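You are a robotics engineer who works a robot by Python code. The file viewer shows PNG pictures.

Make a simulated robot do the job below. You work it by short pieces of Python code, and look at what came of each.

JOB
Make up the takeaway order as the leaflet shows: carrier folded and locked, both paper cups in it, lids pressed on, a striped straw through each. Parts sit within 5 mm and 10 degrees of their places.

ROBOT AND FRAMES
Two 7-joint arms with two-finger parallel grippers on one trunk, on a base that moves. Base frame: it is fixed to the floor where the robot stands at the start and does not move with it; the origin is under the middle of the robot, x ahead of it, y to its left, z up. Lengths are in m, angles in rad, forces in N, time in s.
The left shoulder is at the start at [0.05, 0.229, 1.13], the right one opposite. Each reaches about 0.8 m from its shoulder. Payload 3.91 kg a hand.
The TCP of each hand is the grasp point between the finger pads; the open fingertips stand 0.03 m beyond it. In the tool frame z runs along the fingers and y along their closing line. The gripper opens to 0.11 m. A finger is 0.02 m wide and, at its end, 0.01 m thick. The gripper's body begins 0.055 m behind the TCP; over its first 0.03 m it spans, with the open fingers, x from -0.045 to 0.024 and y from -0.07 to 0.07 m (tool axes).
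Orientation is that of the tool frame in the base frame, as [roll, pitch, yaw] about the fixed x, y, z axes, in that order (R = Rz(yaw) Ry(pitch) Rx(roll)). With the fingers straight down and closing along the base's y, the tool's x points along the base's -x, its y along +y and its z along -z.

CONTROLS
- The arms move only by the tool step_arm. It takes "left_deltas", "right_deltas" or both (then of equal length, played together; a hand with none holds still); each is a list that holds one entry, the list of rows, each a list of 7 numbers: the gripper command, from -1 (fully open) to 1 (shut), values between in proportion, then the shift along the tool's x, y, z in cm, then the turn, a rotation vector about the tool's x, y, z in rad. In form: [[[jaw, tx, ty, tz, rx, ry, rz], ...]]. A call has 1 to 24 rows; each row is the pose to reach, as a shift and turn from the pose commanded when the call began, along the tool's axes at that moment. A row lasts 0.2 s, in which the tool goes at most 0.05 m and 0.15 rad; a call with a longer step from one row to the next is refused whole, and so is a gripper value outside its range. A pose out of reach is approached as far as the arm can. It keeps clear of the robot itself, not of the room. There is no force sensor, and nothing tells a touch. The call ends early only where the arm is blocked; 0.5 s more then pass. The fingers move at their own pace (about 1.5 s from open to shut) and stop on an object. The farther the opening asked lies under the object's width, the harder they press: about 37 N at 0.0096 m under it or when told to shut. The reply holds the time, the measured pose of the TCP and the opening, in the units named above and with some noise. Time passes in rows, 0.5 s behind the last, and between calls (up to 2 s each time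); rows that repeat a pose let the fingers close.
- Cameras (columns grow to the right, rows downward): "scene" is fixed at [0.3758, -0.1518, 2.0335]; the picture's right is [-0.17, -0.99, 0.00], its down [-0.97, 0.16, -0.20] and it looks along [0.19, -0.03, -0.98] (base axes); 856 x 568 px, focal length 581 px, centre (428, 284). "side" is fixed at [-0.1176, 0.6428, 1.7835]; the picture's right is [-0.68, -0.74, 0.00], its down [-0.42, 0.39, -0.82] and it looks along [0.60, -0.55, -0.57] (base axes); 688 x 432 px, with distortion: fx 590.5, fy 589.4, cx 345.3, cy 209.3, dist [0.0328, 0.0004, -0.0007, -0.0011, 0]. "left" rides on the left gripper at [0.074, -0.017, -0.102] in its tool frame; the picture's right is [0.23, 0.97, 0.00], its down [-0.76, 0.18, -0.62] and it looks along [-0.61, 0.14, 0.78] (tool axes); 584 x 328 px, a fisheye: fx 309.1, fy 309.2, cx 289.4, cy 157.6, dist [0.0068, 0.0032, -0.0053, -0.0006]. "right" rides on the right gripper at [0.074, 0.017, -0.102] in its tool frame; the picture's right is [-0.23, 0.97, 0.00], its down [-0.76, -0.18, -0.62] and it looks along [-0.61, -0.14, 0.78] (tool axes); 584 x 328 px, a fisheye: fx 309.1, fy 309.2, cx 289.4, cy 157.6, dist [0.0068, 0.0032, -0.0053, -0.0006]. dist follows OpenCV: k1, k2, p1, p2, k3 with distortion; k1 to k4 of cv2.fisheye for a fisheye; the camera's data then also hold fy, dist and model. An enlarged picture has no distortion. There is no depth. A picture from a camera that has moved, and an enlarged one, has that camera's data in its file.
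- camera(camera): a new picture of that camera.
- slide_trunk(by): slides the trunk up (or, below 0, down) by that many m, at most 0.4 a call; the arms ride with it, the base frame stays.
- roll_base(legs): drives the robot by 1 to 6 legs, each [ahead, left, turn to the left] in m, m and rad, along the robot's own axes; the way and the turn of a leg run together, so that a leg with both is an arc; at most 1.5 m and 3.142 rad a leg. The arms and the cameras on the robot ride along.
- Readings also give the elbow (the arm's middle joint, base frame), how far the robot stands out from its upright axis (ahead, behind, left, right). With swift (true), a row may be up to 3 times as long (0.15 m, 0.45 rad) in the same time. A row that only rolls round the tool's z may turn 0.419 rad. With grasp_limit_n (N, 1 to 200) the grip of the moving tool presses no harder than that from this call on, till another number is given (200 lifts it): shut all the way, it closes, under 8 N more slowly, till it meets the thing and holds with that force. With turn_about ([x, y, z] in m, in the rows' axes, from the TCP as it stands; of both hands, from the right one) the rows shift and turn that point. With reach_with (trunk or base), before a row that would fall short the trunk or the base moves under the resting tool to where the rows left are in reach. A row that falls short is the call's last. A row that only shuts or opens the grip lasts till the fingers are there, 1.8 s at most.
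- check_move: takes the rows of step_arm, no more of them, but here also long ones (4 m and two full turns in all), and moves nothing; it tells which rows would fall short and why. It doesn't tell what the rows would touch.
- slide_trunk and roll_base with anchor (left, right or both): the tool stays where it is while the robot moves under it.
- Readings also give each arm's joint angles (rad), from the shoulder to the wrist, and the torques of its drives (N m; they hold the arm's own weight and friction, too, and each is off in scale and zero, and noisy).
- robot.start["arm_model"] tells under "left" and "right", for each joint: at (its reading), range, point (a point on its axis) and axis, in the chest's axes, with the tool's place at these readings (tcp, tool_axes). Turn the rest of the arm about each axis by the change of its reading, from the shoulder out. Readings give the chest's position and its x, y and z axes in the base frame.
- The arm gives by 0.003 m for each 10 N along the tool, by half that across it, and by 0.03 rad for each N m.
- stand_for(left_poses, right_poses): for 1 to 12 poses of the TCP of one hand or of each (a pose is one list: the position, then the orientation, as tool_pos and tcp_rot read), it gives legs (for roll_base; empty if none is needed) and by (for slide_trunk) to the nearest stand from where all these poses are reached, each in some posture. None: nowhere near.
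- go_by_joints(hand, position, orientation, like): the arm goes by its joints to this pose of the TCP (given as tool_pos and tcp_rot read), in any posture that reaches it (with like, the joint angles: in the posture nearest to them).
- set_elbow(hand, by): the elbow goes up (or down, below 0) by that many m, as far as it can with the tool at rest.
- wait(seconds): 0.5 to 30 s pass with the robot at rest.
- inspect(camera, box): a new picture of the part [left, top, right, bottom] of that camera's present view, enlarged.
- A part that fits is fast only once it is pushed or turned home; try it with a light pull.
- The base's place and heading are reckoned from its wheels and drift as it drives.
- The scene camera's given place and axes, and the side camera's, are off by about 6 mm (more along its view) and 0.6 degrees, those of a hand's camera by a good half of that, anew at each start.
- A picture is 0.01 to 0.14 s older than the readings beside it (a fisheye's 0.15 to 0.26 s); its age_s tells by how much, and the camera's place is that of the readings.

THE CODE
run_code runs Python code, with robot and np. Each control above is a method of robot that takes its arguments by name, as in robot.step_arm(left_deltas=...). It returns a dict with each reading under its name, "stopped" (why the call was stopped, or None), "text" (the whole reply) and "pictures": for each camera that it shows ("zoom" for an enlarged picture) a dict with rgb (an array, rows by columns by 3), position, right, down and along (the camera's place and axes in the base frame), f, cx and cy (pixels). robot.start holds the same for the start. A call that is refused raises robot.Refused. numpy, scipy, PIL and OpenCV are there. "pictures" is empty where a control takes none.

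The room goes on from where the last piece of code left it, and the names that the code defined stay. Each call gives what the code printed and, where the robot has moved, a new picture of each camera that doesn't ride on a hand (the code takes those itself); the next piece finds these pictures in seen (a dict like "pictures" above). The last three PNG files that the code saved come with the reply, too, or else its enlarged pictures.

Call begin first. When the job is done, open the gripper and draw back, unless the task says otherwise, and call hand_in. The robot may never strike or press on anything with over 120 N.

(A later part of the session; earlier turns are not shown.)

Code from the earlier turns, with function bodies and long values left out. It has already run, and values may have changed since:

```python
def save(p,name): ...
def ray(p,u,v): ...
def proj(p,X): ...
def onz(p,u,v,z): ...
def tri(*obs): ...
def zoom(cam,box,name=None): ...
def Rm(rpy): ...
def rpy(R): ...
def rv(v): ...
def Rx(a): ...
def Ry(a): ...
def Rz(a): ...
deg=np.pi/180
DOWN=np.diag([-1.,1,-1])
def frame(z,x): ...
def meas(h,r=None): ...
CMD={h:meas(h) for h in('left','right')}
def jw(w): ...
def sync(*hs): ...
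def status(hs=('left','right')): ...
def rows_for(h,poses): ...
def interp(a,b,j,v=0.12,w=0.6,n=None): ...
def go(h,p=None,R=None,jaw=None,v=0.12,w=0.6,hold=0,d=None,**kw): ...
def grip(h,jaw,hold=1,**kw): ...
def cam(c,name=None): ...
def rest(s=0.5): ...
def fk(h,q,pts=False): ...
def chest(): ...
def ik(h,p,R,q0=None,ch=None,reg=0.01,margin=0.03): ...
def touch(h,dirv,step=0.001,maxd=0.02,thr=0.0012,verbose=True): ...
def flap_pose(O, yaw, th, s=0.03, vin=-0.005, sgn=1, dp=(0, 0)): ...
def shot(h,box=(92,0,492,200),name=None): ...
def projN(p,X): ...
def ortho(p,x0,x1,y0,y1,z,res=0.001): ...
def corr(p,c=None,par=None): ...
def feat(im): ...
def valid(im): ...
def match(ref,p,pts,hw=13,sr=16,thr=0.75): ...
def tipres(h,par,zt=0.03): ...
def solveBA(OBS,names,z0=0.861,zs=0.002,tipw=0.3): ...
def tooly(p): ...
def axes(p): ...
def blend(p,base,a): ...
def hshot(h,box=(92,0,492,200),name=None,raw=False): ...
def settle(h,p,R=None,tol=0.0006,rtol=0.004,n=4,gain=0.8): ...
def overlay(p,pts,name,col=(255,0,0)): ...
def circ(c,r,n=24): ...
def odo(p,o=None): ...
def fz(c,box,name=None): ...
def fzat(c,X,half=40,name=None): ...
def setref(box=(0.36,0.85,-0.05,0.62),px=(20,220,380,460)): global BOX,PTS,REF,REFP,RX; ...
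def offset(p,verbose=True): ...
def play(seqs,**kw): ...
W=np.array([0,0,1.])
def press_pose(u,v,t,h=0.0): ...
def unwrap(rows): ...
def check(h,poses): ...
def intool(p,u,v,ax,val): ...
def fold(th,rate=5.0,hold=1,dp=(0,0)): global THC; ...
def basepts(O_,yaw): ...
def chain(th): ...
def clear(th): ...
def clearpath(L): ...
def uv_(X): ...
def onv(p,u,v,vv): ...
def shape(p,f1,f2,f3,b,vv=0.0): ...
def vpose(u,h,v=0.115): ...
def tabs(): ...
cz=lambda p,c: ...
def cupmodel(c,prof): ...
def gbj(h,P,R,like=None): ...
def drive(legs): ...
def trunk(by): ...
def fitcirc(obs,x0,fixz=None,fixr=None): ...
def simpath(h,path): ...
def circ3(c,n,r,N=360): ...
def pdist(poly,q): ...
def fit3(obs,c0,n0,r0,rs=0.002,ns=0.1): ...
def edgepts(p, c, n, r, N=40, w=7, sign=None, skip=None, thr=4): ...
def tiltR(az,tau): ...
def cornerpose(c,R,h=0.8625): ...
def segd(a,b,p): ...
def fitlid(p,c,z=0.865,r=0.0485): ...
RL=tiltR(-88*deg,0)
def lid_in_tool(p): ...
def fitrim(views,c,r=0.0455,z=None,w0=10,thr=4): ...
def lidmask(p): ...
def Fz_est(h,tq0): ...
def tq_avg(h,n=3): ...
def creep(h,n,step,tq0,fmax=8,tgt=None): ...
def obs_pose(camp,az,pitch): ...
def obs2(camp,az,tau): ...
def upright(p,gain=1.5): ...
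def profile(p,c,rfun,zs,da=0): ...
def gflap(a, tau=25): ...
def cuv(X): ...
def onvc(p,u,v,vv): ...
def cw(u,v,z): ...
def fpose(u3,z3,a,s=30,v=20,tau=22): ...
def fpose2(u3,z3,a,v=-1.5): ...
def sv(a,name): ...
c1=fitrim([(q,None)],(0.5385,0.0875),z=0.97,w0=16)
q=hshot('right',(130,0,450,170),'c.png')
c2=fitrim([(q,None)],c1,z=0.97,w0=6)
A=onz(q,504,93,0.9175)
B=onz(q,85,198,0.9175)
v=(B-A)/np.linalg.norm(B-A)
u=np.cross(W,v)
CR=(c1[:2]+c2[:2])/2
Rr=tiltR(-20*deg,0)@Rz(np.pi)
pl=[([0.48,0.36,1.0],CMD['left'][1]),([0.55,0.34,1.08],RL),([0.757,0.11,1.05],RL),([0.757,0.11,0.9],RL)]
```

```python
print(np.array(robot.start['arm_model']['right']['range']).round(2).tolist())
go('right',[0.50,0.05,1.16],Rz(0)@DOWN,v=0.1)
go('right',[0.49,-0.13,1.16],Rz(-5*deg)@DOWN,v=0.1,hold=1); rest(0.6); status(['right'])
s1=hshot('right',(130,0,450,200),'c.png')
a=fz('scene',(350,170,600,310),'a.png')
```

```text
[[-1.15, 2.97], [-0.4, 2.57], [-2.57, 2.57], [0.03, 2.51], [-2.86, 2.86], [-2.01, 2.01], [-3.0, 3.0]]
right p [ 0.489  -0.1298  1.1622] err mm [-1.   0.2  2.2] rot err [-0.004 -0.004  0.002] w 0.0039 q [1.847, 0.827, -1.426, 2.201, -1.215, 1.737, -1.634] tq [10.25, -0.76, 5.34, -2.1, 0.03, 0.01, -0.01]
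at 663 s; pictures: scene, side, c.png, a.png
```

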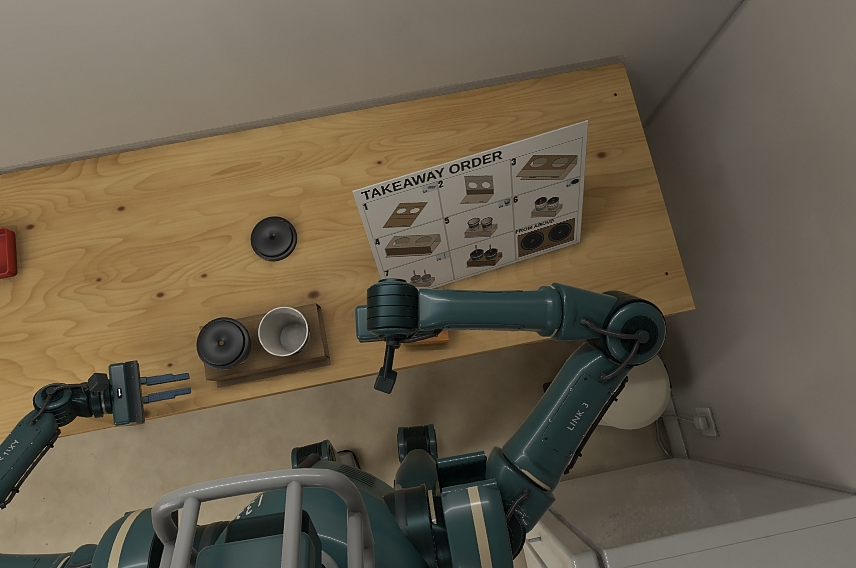

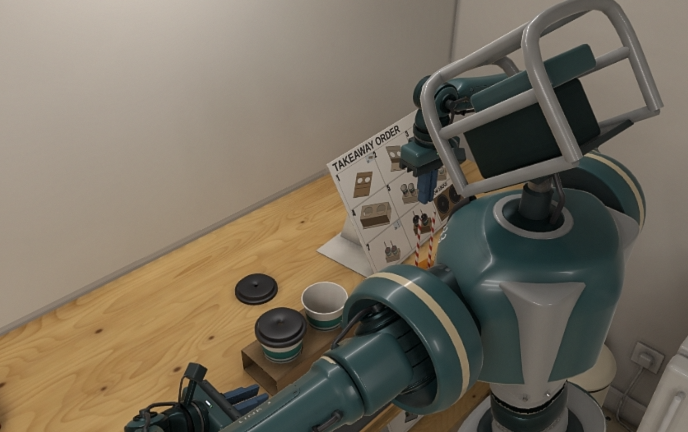

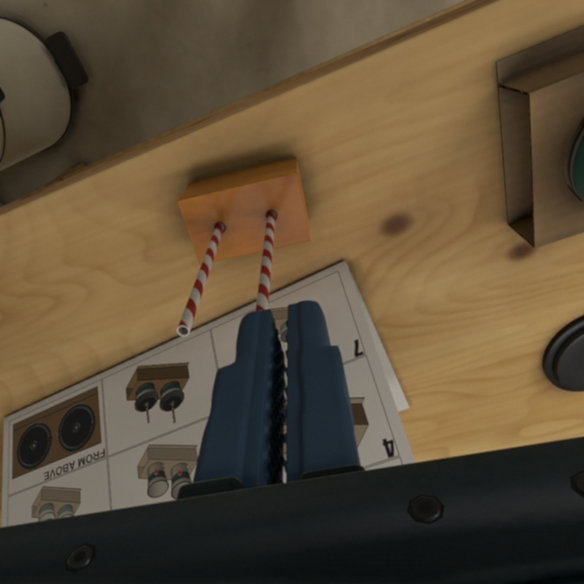

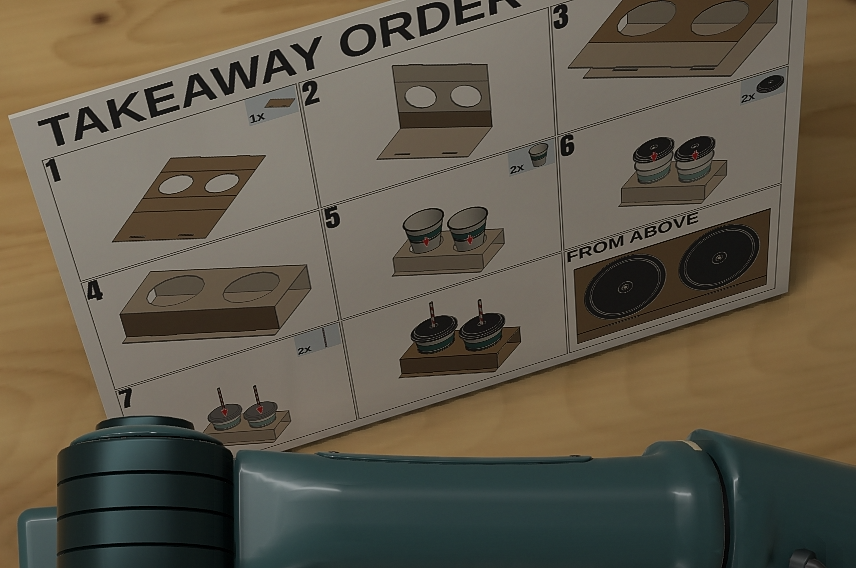

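```python
go('left',[0.48,0.36,1.0],v=0.1)
go('left',[0.55,0.34,1.08],RL,jaw=jw(0.087),v=0.1,grasp_limit_n=10)
go('left',[0.757,0.105,1.05],RL,v=0.12)
go('left',[0.757,0.105,0.96],RL,v=0.08,hold=1); rest(0.6); status(['left'])
p=hshot('left',(150,0,430,200),'c.png')
cl=fitlid(p,(0.757,0.11))
overlay(p,circ3(cl[:3],[0,0,1],cl[3],24),'c.png')
```

```text
left p [0.7566 0.1051 0.9624] err mm [-0.4  0.1  2.4] rot err [-0.003 -0.003  0.002] w 0.087 q [1.342, 0.131, -1.372, 0.827, -1.85, 1.536, -0.859] tq [15.5, -1.25, 2.44, 0.73, -0.03, -0.01, -0.05]
lid [0.7585 0.1115 0.865  0.0487] 0.71 40
at 673 s; pictures: scene, side, c.png
```

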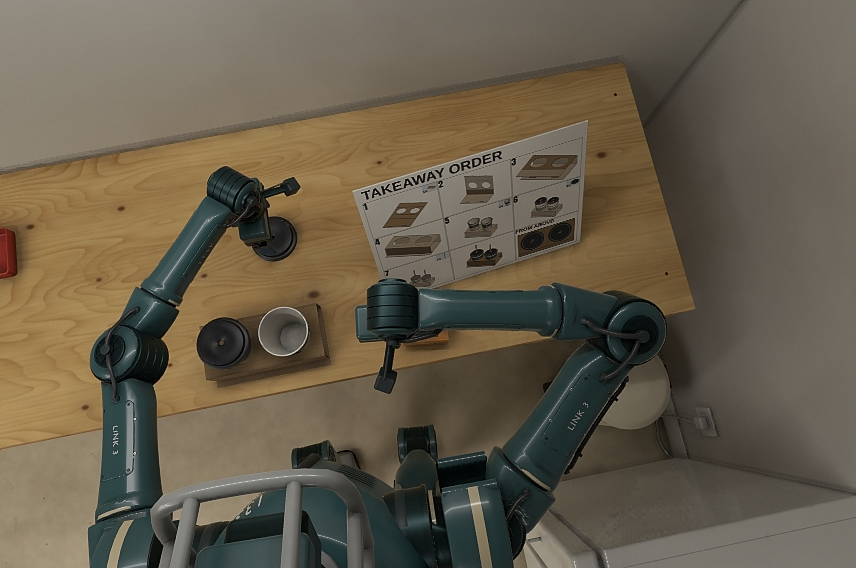

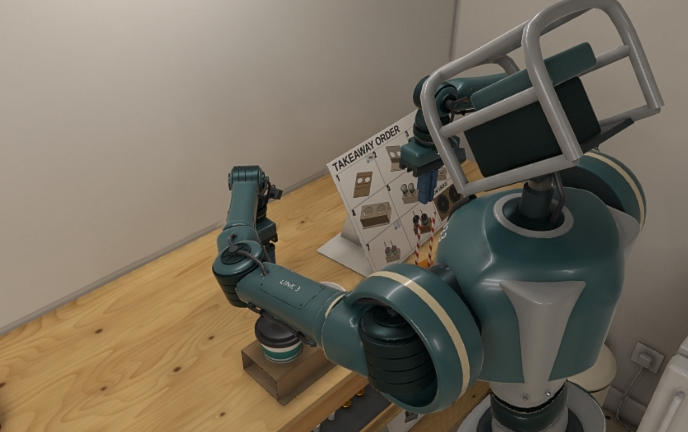

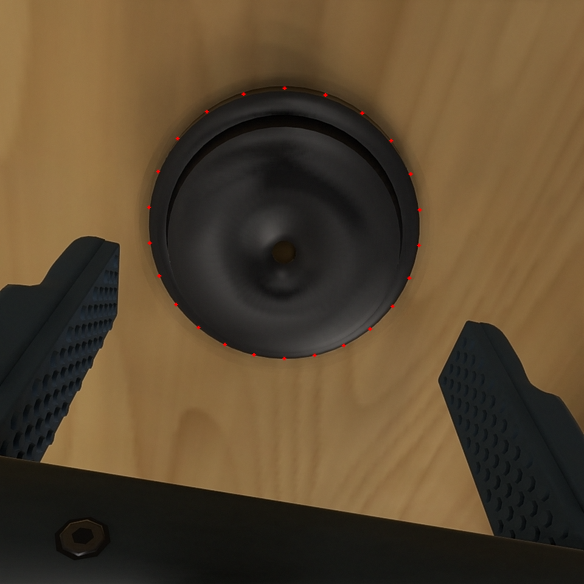

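```python
PL=np.array([cl[0],cl[1],0.912])
go('left',PL,RL,v=0.05,hold=1); print(settle('left',PL,RL,n=3)); rest(0.5)
p=hshot('left',(150,0,430,220),'c.png')
cl2=fitlid(p,cl); mp,mR=meas('left'); print(mp, (cl2[:2]-mp[:2])*1000)
overlay(p,np.vstack([circ3(cl2[:3],[0,0,1],cl2[3],24),[[cl2[0],cl2[1],0.873]]]),'c.png')
```

```text
[ 0.3799  0.7743 -0.5   ]
lid [0.7582 0.1117 0.865  0.0488] 0.8 40
[0.758  0.1108 0.9124] [0.1658 0.9484]
at 677 s; pictures: scene, side, c.png
```

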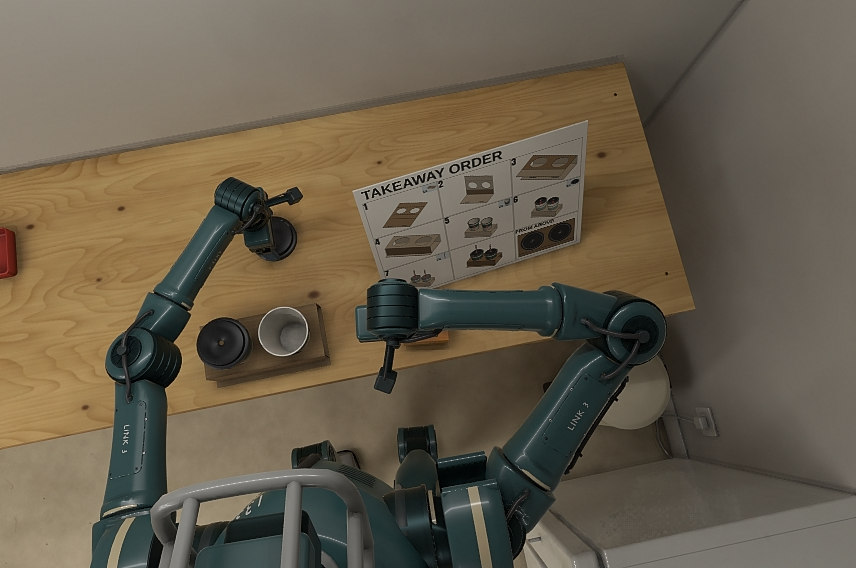

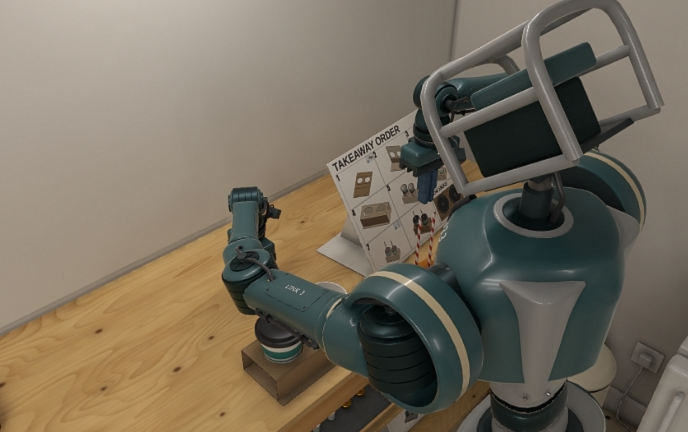

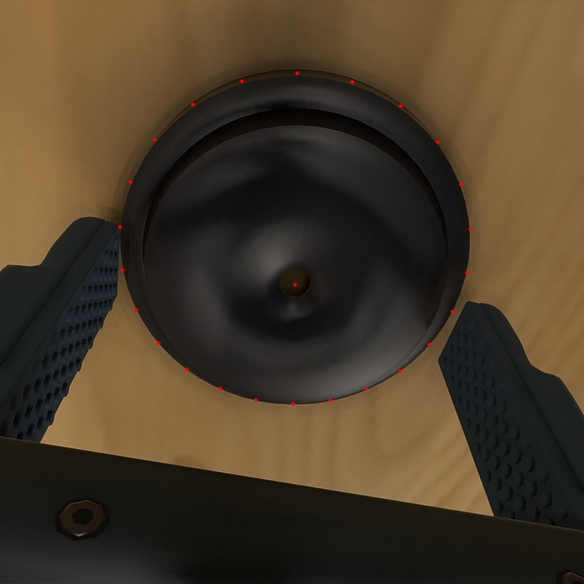

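```python
go('left',d=[0,0.0008,-0.008],v=0.015,hold=1)
tq0=tq_avg('left',2); print(meas('left')[0])
creep('left',9,0.001,tq0,fmax=4.5)
```

```text
[0.7576 0.1113 0.9046]
[0.7577 0.1114 0.9046] lag 3.1 F [-1.6  0.6  1. ] rot [ 0.002 -0.001  0.005] 0.087
[0.7566 0.1132 0.9024] lag 1.9 F [ 1.6 -0.7 -0.8] rot [ 0.002 -0.001  0.005] 0.087
[0.7577 0.1123 0.9009] lag 1.4 F [-4.2  2.1  3.1] rot [ 0.002 -0.001  0.005] 0.087
[0.7574 0.1104 0.8995] lag 1.0 F [-1.2  0.7  1.4] rot [ 0.002 -0.001  0.005] 0.087
[0.7585 0.1127 0.8983] lag 0.8 F [-1.   0.2  1.1] rot [ 0.    -0.001  0.005] 0.087
[0.7586 0.1127 0.8983] lag 1.8 F [-6.4  2.8  6.3] rot [ 0.002 -0.001  0.005] 0.0869
at 682 s; pictures: scene, side
```

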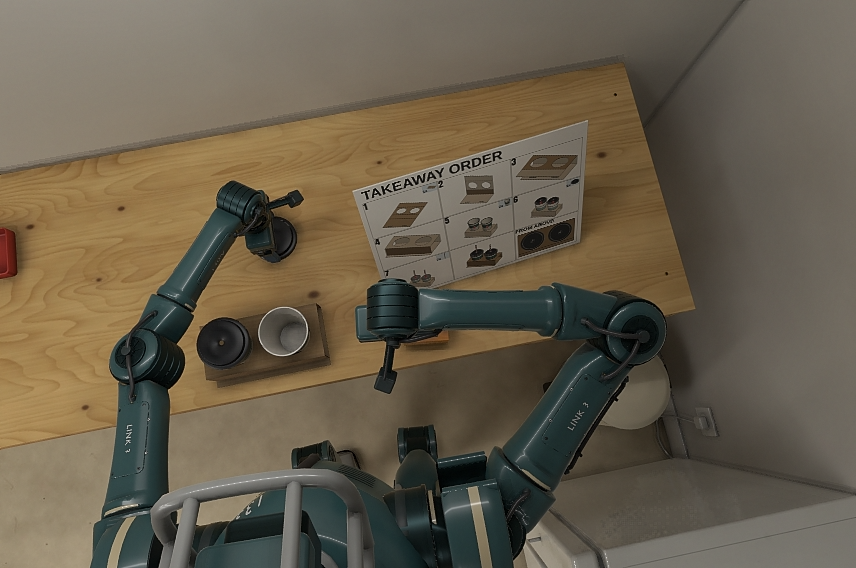

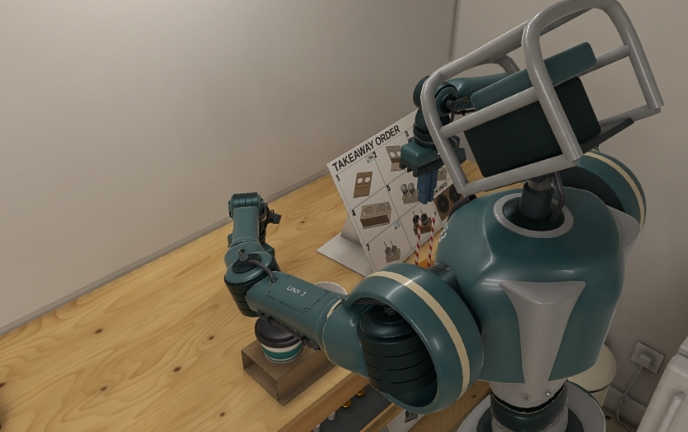

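```python
go('left',d=[0,0,0.0012],v=0.01,hold=1)
print(meas('left')[0],grip('left',1,hold=3,grasp_limit_n=10)); rest(0.5)
p0=hshot('left',(150,0,430,220),'c0.png'); mp,mR=meas('left')
cl3=fitlid(p0,cl2); LT=mR.T@(cl3[:3]-mp); print(mp,'lid in tool',LT*1000)
go('left',d=[0,0,0.03],v=0.03)
go('left',[0.757,0.105,1.05],RL,v=0.1,hold=1); rest(0.6); status(['left'])
p=hshot('left',(150,0,430,220),'c.png'); mp,mR=meas('left')
overlay(p,circ3(mp+mR@LT,mR[:,2],cl3[3],24),'c.png')
```

```text
[0.7587 0.1126 0.8982] 0.0819
lid [0.7591 0.1128 0.865  0.049 ] 0.98 31
[0.7586 0.1127 0.8985] lid in tool [ 0.0393 -0.5644 33.4992]
left p [0.755  0.1056 1.0514] err mm [-2.   0.6  1.4] rot err [0.003 0.002 0.001] w 0.0819 q [1.489, 0.152, -1.34, 0.881, -1.775, 1.689, -0.831] tq [15.47, 0.16, 2.57, 0.13, -0.05, 0.0, -0.03]
at 688 s; pictures: scene, side, c0.png, c.png
```

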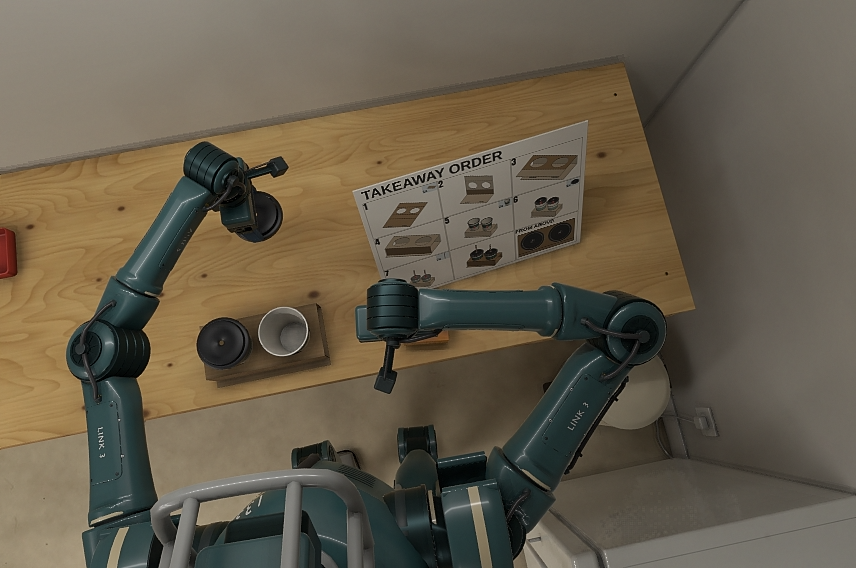

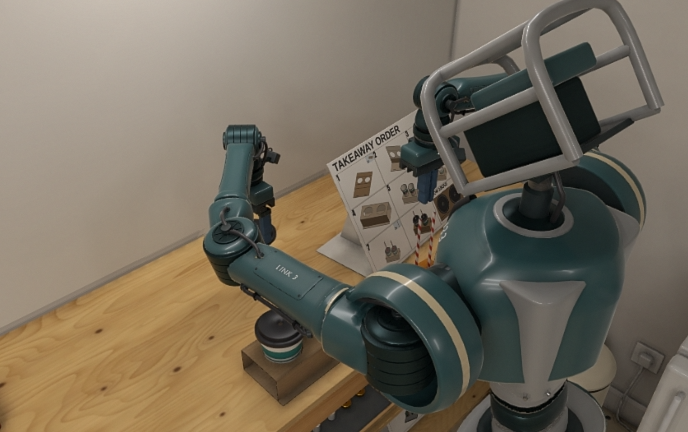

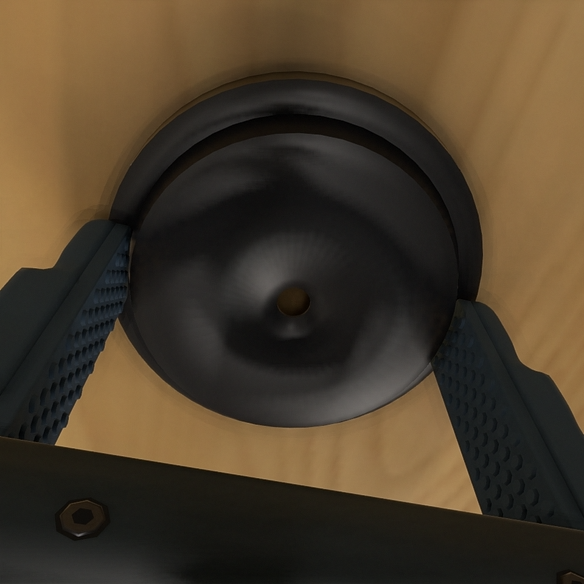

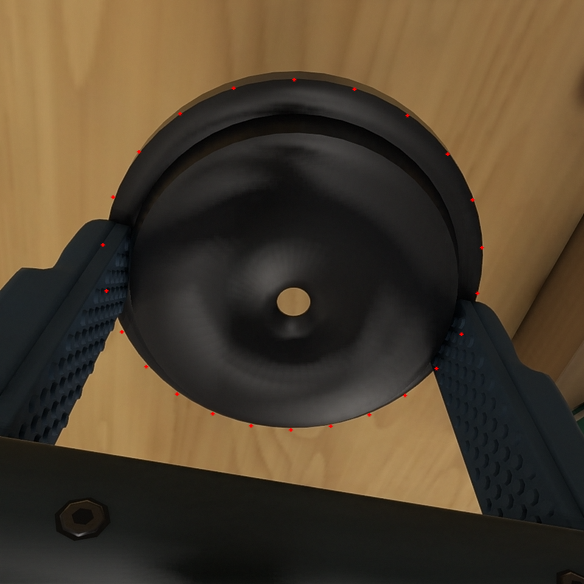

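```python
go('left',[0.65,0.11,1.08],RL,v=0.1)
go('left',[CR[0],CR[1]+0.045,1.07],RL,v=0.08,hold=1); rest(0.6); status(['left'])
p=hshot('left',(150,0,430,200),'c.png')
cr1=fitrim([(p,lidmask(p))],CR,z=0.97)
overlay(p,circ3(cr1[:3],[0,0,1],cr1[3],24),'c.png')
go('left',[CR[0],CR[1]+0.02,1.04],RL,v=0.05,hold=1); rest(0.6)
p=hshot('left',(150,0,430,200),'d.png')
cr2=fitrim([(p,lidmask(p))],cr1,z=0.97)
overlay(p,circ3(cr2[:3],[0,0,1],cr2[3],24),'d.png'); print(CR)
```

```text
left p [0.5432 0.1347 1.0703] err mm [0.  0.7 0.3] rot err [0.003 0.002 0.001] w 0.0819 q [1.478, 0.625, -1.367, 2.019, -1.574, 1.742, -0.155] tq [11.17, -0.52, 3.99, -0.66, -0.03, -0.03, -0.06]
rim [0.5435 0.0898 0.97   0.0463] 0.13 [15]
rim [0.5435 0.0895 0.97   0.0462] 0.15 [23]
[0.5432 0.089 ]
at 694 s; pictures: scene, side, c.png, d.png
```

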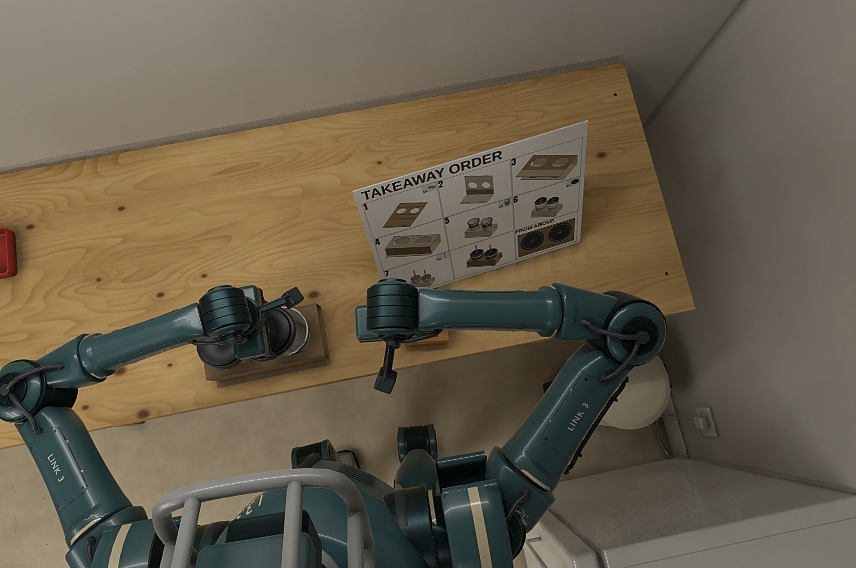

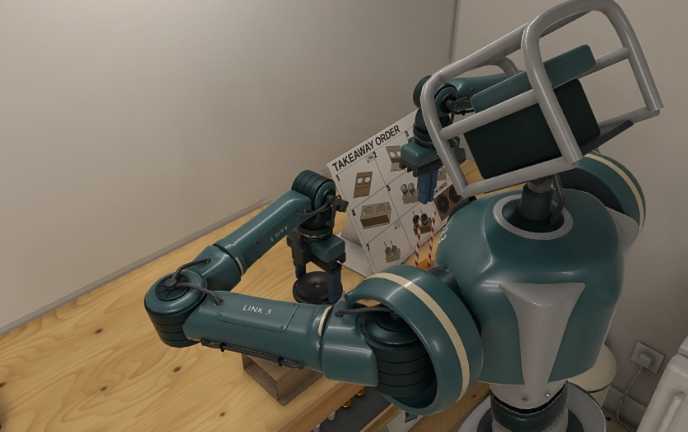

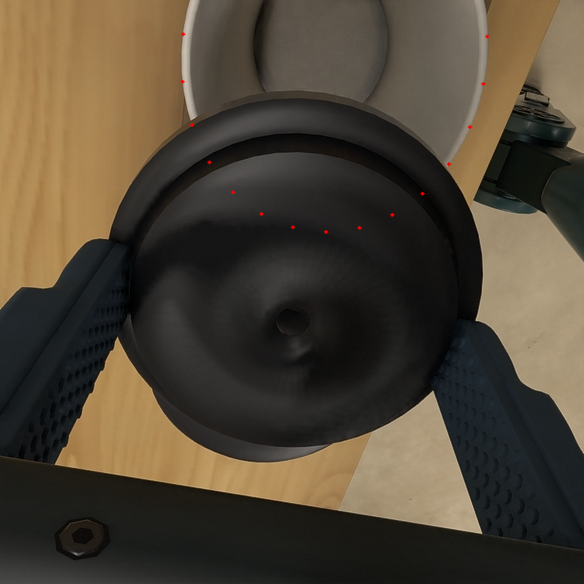

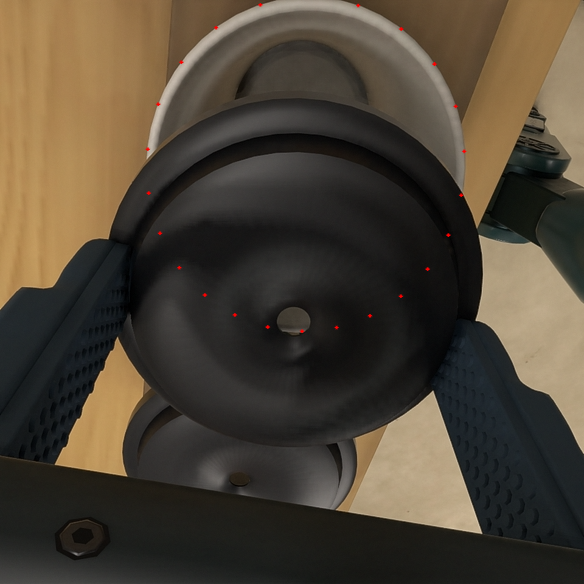

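```python
PT=np.array([0.5430,0.0895,1.0155])
go('left',PT+[0,0,0.012],RL,v=0.03)
go('left',PT,RL,v=0.015,hold=1); print(settle('left',PT,RL,n=4)); rest(0.5); status(['left'])
tq0=tq_avg('left',3); print(meas('left')[0])
```

```text
[-0.2 -0.2  0.1]
left p [0.5433 0.0897 1.0156] err mm [-0.5  1.6  0.7] rot err [0.005 0.003 0.002] w 0.0819 q [1.391, 0.483, -1.456, 1.948, -1.705, 1.662, -0.091] tq [11.48, -0.16, 4.16, 0.04, -0.05, -0.02, -0.05]
[0.5433 0.0897 1.0156]
at 699 s; pictures: scene, side
```

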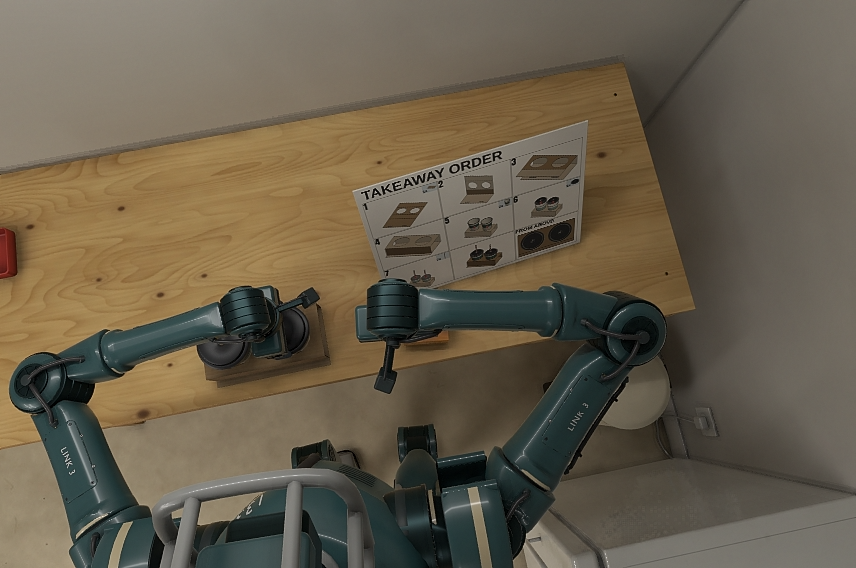

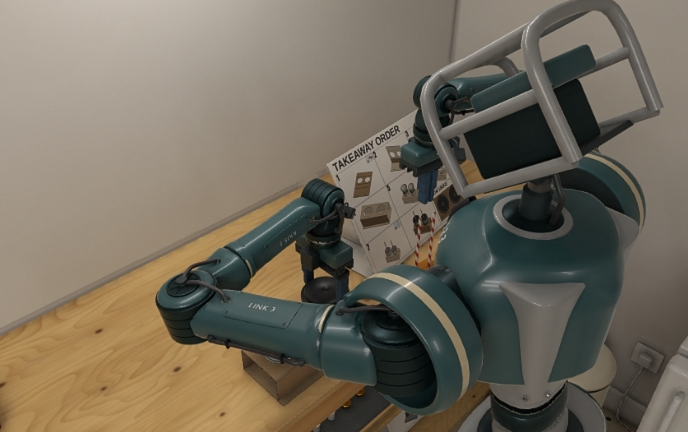

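```python
creep('left',12,0.001,tq0,fmax=6.5)
rest(0.5); print(meas('left')[0],Fz_est('left',tq0))
p=hshot('left',(150,0,430,200),'c.png')
a=fzat('scene',[0.53,0.12,0.92],60,'a.png')
```

```text
[0.5425 0.089  1.0134] lag -0.5 F [-0.9  0.7  1.7] rot [0.005 0.003 0.002] 0.0819
[0.5429 0.0882 1.0151] lag 2.2 F [ 0.5 -1.2  0.4] rot [0.005 0.003 0.002] 0.0819
[0.5415 0.089  1.0134] lag 1.5 F [ 0.7 -1.2 -1.8] rot [0.005 0.003 0.002] 0.0819
[0.5423 0.0883 1.0109] lag 0.0 F [ 0.2 -0.7  1.5] rot [-0.002 -0.001 -0.   ] 0.0819
[0.5432 0.0906 1.0106] lag 0.7 F [ 0.3 -0.6  2.1] rot [-0.002 -0.001 -0.   ] 0.0819
[0.5415 0.0892 1.0108] lag 1.9 F [ 0.9 -0.7  5.3] rot [0.001 0.001 0.002] 0.0819
[0.5415 0.0892 1.0108] lag 2.9 F [ 0.6 -0.2  4.5] rot [0.001 0.001 0.002] 0.0819
[0.5418 0.0892 1.0107] lag 3.8 F [-0.8  2.4 10.8] rot [-0.001 -0.001  0.002] 0.0819
[0.5419 0.0891 1.0107] [-0.2849  1.7341  9.0781]
at 704 s; pictures: scene, side, c.png, a.png
```

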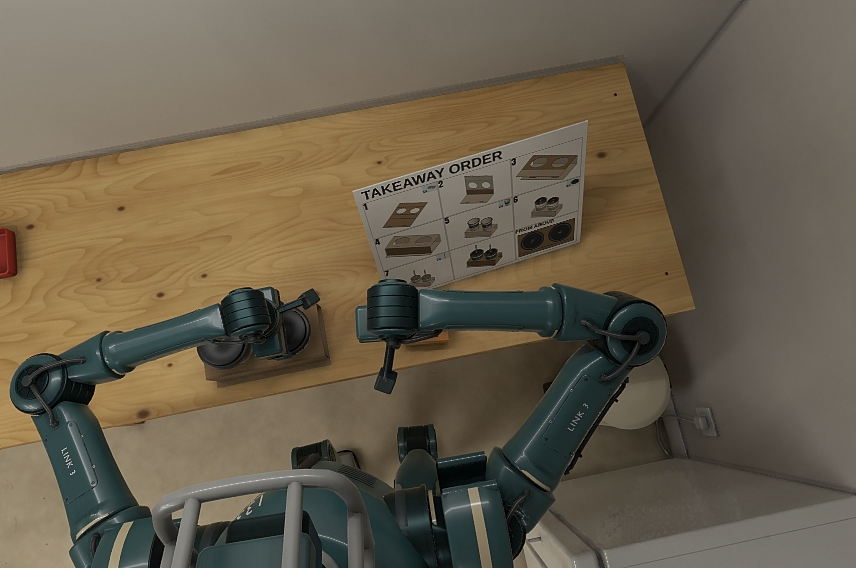

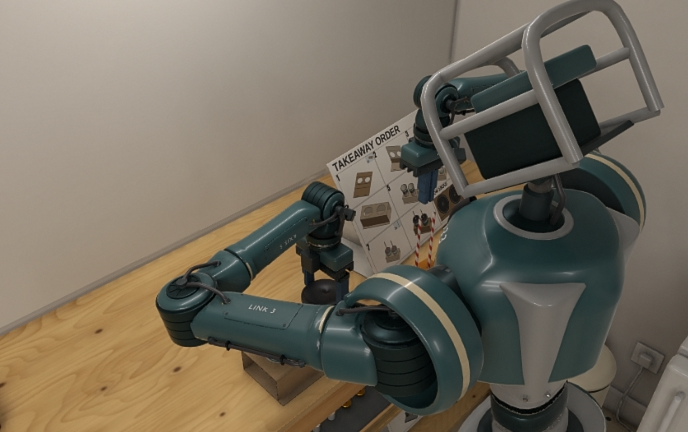

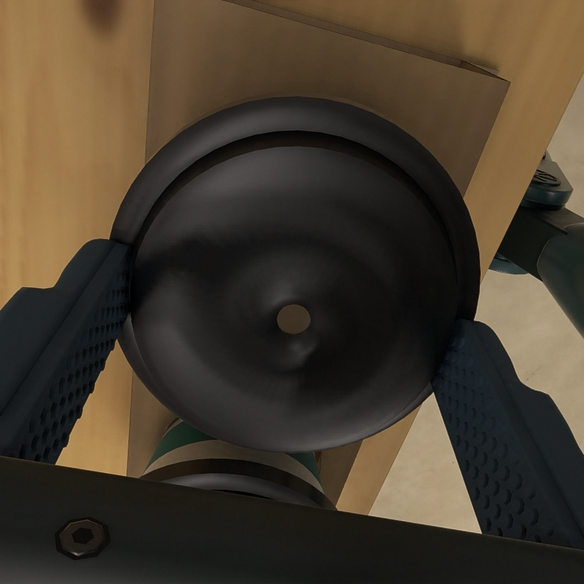

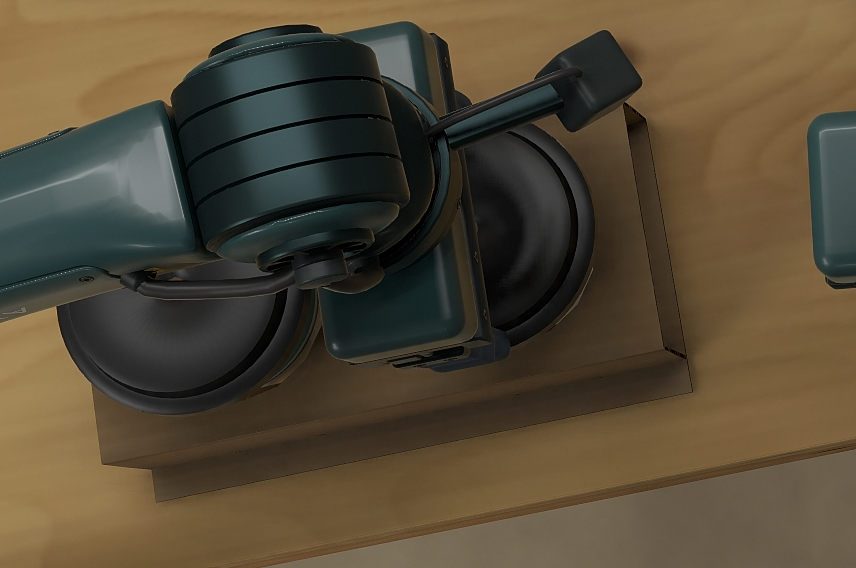

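```python
go('left',d=[0,0,0.012],v=0.01,hold=1); rest(0.5); print(meas('left')[0])
p=hshot('left',(150,0,430,200),'c.png')
go('left',[CR[0],CR[1]+0.02,1.04],RL,v=0.04,hold=1); rest(0.6)
p=hshot('left',(150,0,430,200),'d.png')
cr2=fitrim([(p,lidmask(p))],cr1,z=0.97)
```

```text
[0.5423 0.0897 1.0178]
rim [0.5432 0.0902 0.97   0.0461] 0.14 [21]
at 708 s; pictures: scene, side, c.png, d.png
```

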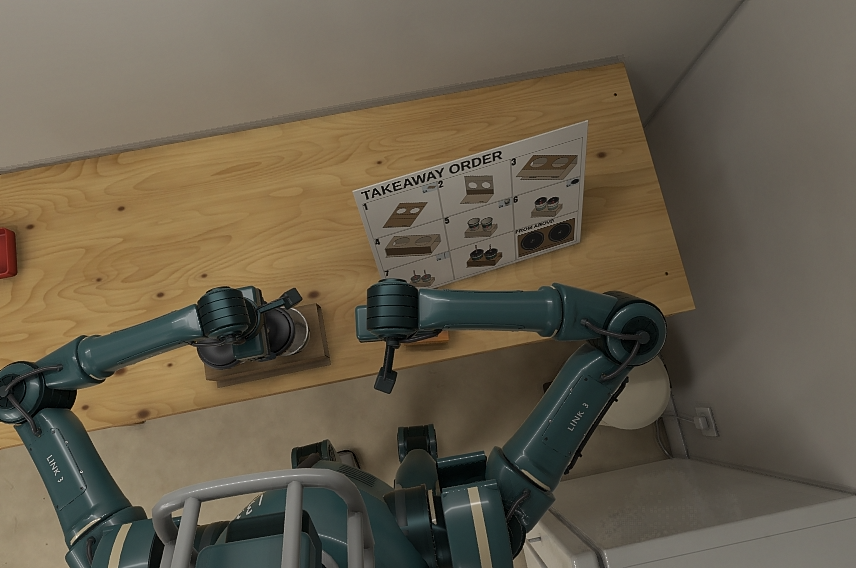

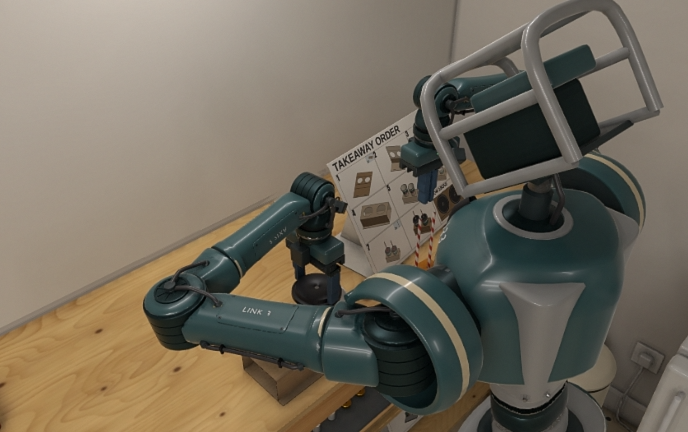

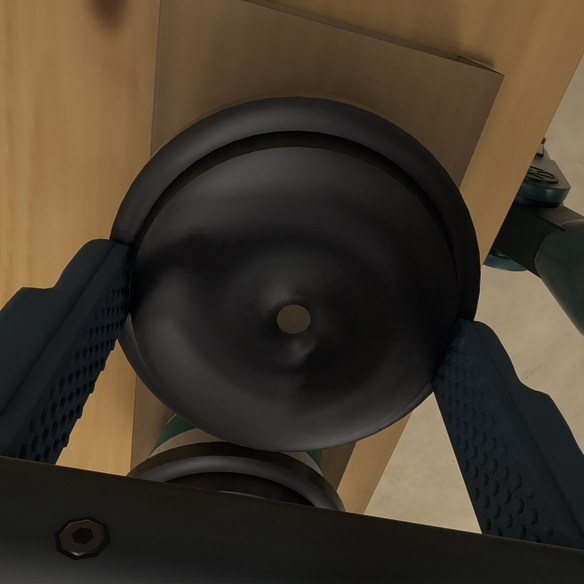

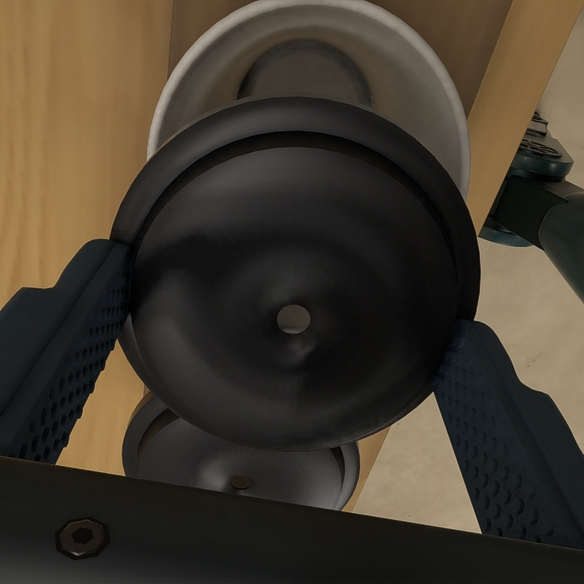

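```python
PT=np.array([0.5428,0.0877,1.0175])
go('left',PT+[0,0,0.008],RL,v=0.03)
go('left',PT,RL,v=0.015,hold=1); print(settle('left',PT,RL,n=4)); rest(0.5); status(['left'])
tq0=tq_avg('left',3); print(meas('left')[0])
go('left',d=[0,0,-0.0058],v=0.008,hold=1); print(meas('left')[0],Fz_est('left',tq0))
```

```text
[ 0.8 -1.7 -0.1]
left p [0.542  0.0895 1.0176] err mm [-1.1  1.4  0.3] rot err [-0.003 -0.001  0.002] w 0.0818 q [1.391, 0.489, -1.447, 1.957, -1.707, 1.66, -0.091] tq [11.26, -0.01, 4.23, -0.04, -0.04, -0.03, -0.06]
[0.5421 0.0895 1.0177]
[0.5403 0.0884 1.012 ] [ 1.8894 -2.3641  0.2414]
at 716 s; pictures: scene, side
```

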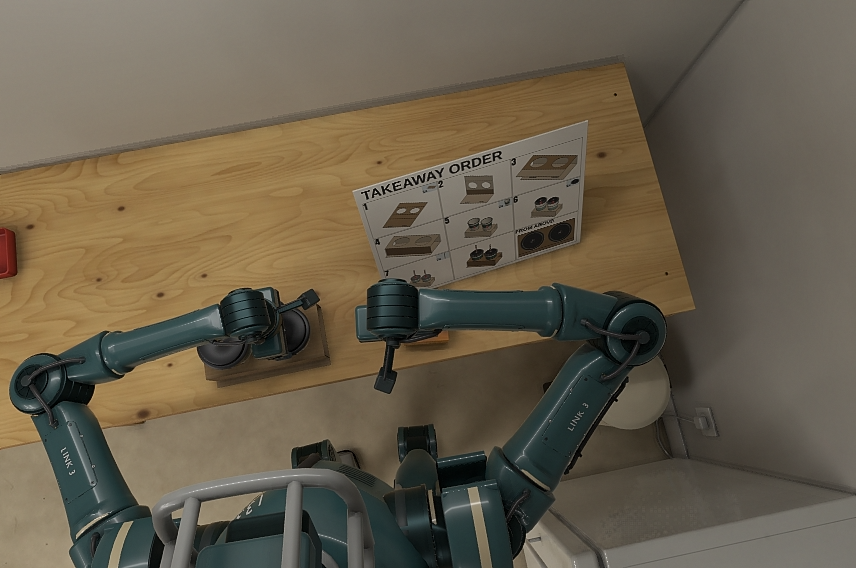

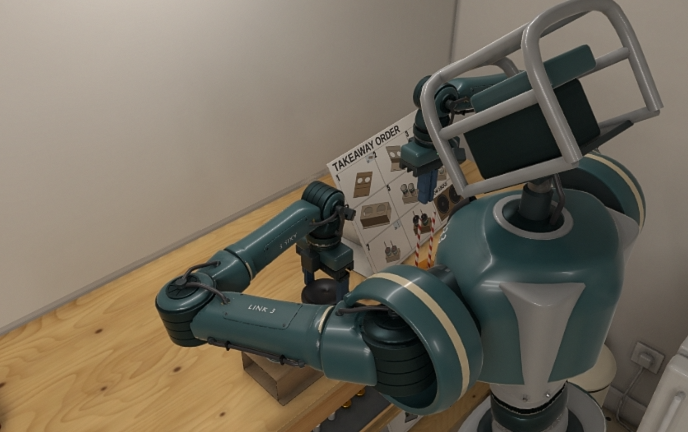

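```python
def rep(h,tq): 
    p_,R_=meas(h); print(p_,'cmd',CMD[h][0].round(4),'F',Fz_est(h,tq).round(1))
go('left',d=[0.0015,-0.0005,0],v=0.008,hold=1); rep('left',tq0)
```

```text
[0.5439 0.0885 1.0119] cmd [0.5446 0.0876 1.0115] F [-0.   0.6 -0.6]
at 716 s; pictures: scene, side
```

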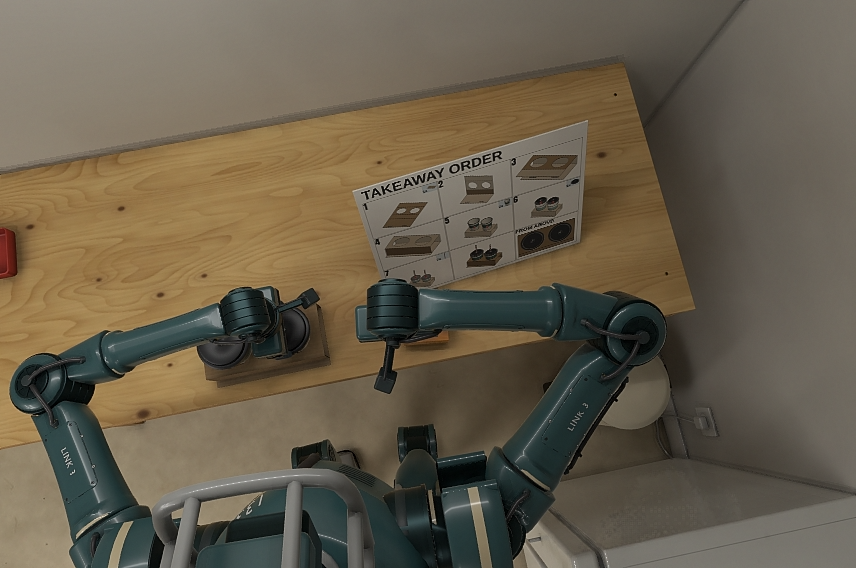

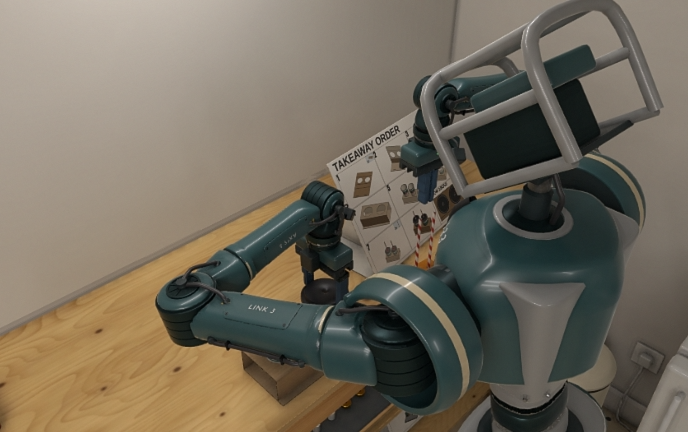

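```python
go('left',d=[-0.0005,0.001,-0.0007],v=0.008); rep('left',tq0)
go('left',d=[0,0.0015,-0.0005],v=0.008); rep('left',tq0)
go('left',d=[0,0.0005,-0.001],v=0.008); rep('left',tq0)
go('left',d=[0,0,-0.001],v=0.008); rep('left',tq0)
rest(0.5); rep('left',tq0)
p=hshot('left',(150,0,430,200),'c.png')
```

```text
[0.5431 0.0894 1.0114] cmd [0.5441 0.0886 1.0108] F [ 0.9 -1.1  0.2]
[0.5412 0.0911 1.0094] cmd [0.5441 0.0901 1.0103] F [ 1.3 -1.5 -0.3]
[0.5412 0.0911 1.0094] cmd [0.5441 0.0906 1.0093] F [0.3 0.4 0.1]
[0.5421 0.0922 1.0095] cmd [0.5441 0.0906 1.0083] F [ 0.1 -0.8  1.1]
[0.5421 0.0923 1.0094] cmd [0.5441 0.0906 1.0083] F [ 0.7 -1.8 -0.4]
at 719 s; pictures: scene, side, c.png
```

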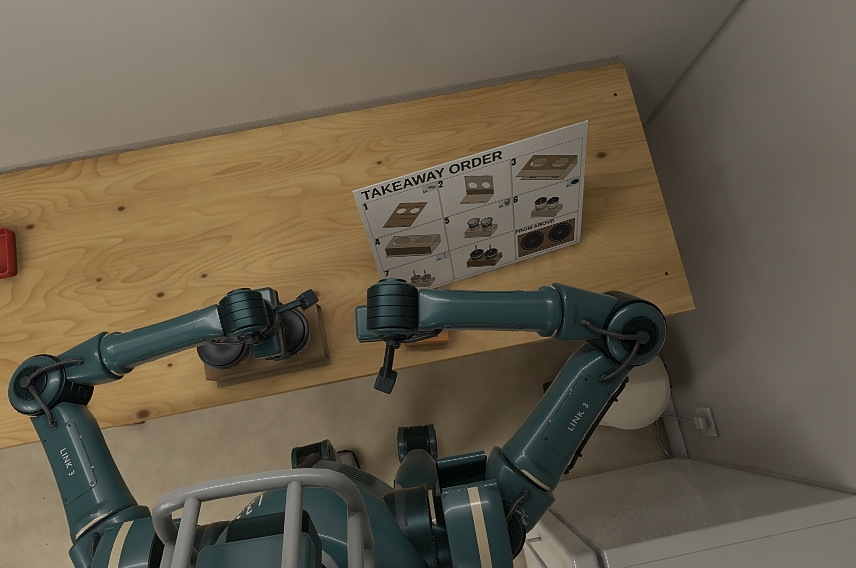

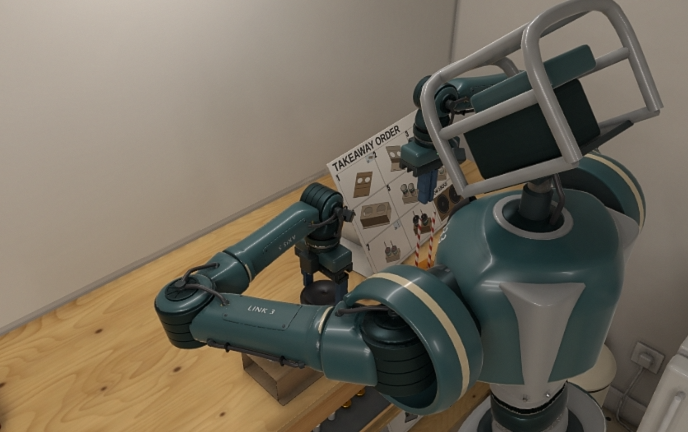

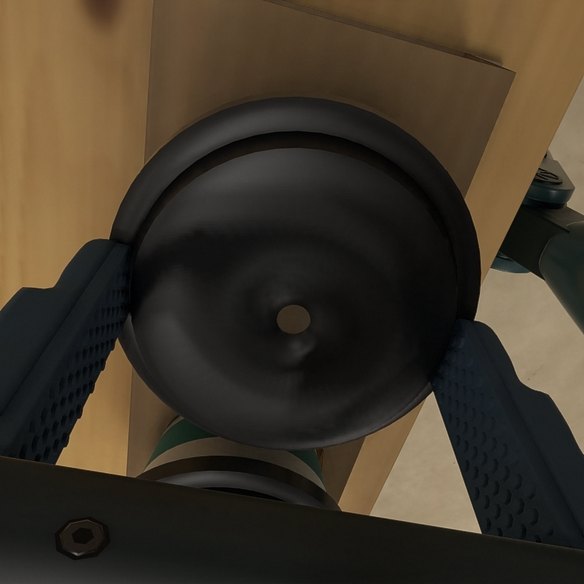

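```python
creep('left',7,0.0008,tq0,fmax=6.5)
rest(0.5); rep('left',tq0)
p=hshot('left',(150,0,430,200),'c.png')
```

```text
[0.5418 0.0921 1.0077] lag 0.2 F [-0.3  1.9  2. ] rot [-0.003 -0.001  0.002] 0.0818
[0.5418 0.092  1.0072] lag 0.5 F [ 1.1 -0.9  1.3] rot [-0.003 -0.002  0.002] 0.0818
[0.5417 0.0926 1.0074] lag 1.5 F [ 0.8 -1.9  2.1] rot [-0.003 -0.001  0.001] 0.0818
[0.5419 0.0922 1.0073] lag 2.2 F [ 0.8 -1.6  4. ] rot [-0.003 -0.001  0.001] 0.0817
[0.5418 0.0921 1.0072] lag 2.9 F [-0.1  1.5  7.8] rot [-0.003 -0.002  0.001] 0.0817
[0.5417 0.0919 1.0072] cmd [0.5441 0.0906 1.0043] F [0.3 0.1 6.8]
at 722 s; pictures: scene, side, c.png
```

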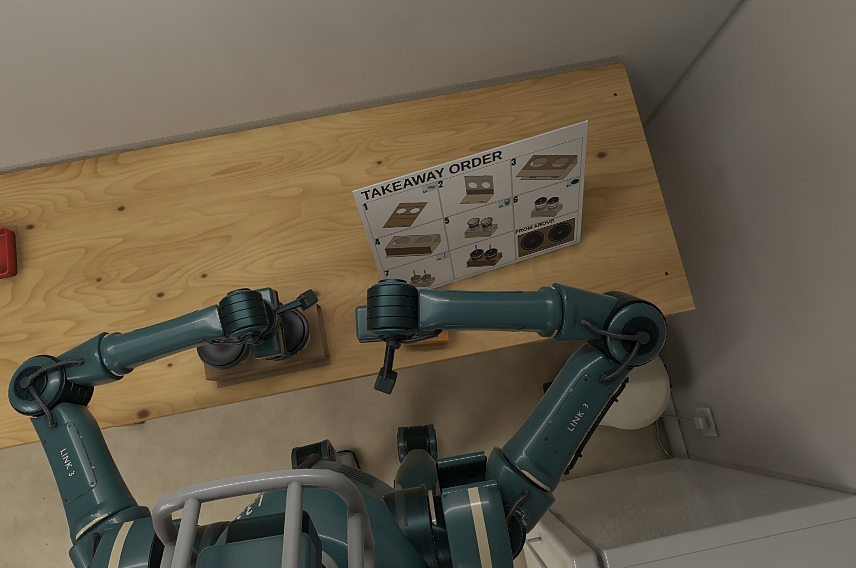

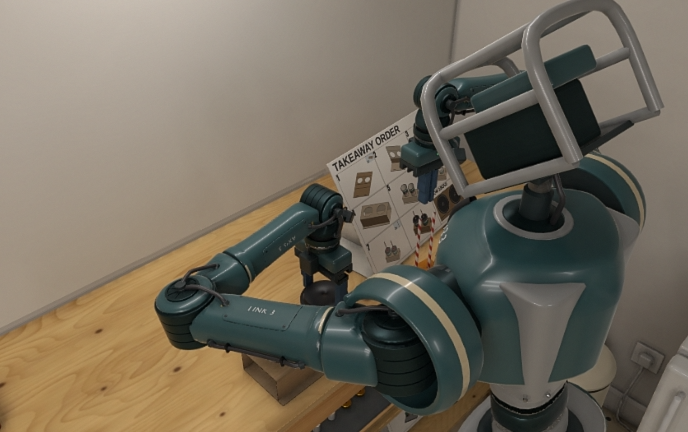

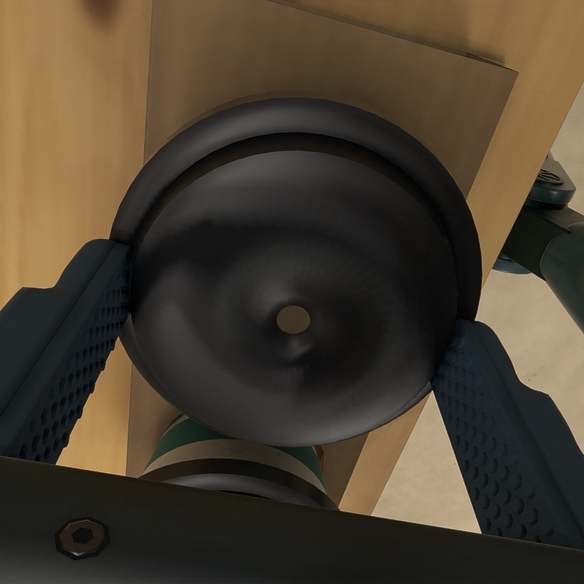

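```python
creep('left',1,0.0008,tq0,fmax=6.5); rest(0.6); rep('left',tq0)
go('left',[CMD['left'][0][0],CMD['left'][0][1],1.0066],v=0.01,hold=1); rest(0.5); rep('left',tq0)
q0=hshot('right',(420,40,560,150),'c0.png')
go('left',d=[0,0,0.006],v=0.006,hold=1); rest(0.6); rep('left',tq0)
q1=hshot('right',(420,40,560,150),'c1.png')
sv(np.hstack([q0['rgb'],q1['rgb']]),'c.png')
a=fzat('scene',[0.53,0.12,0.92],60,'a.png')
```

```text
[0.5418 0.0919 1.0072] lag 3.7 F [ 0.4 -0.1  6.5] rot [-0.003 -0.002  0.002] 0.0817
[0.5418 0.0919 1.0072] cmd [0.5441 0.0906 1.0035] F [ 0.7 -0.4  6.1]
[0.5418 0.0918 1.0073] cmd [0.5441 0.0906 1.0066] F [0.6 0.2 2.6]
[0.5432 0.0924 1.0127] cmd [0.5441 0.0906 1.0126] F [ 0.6 -0.6  0.1]
at 726 s; pictures: scene, side, c1.png, c.png, a.png
```

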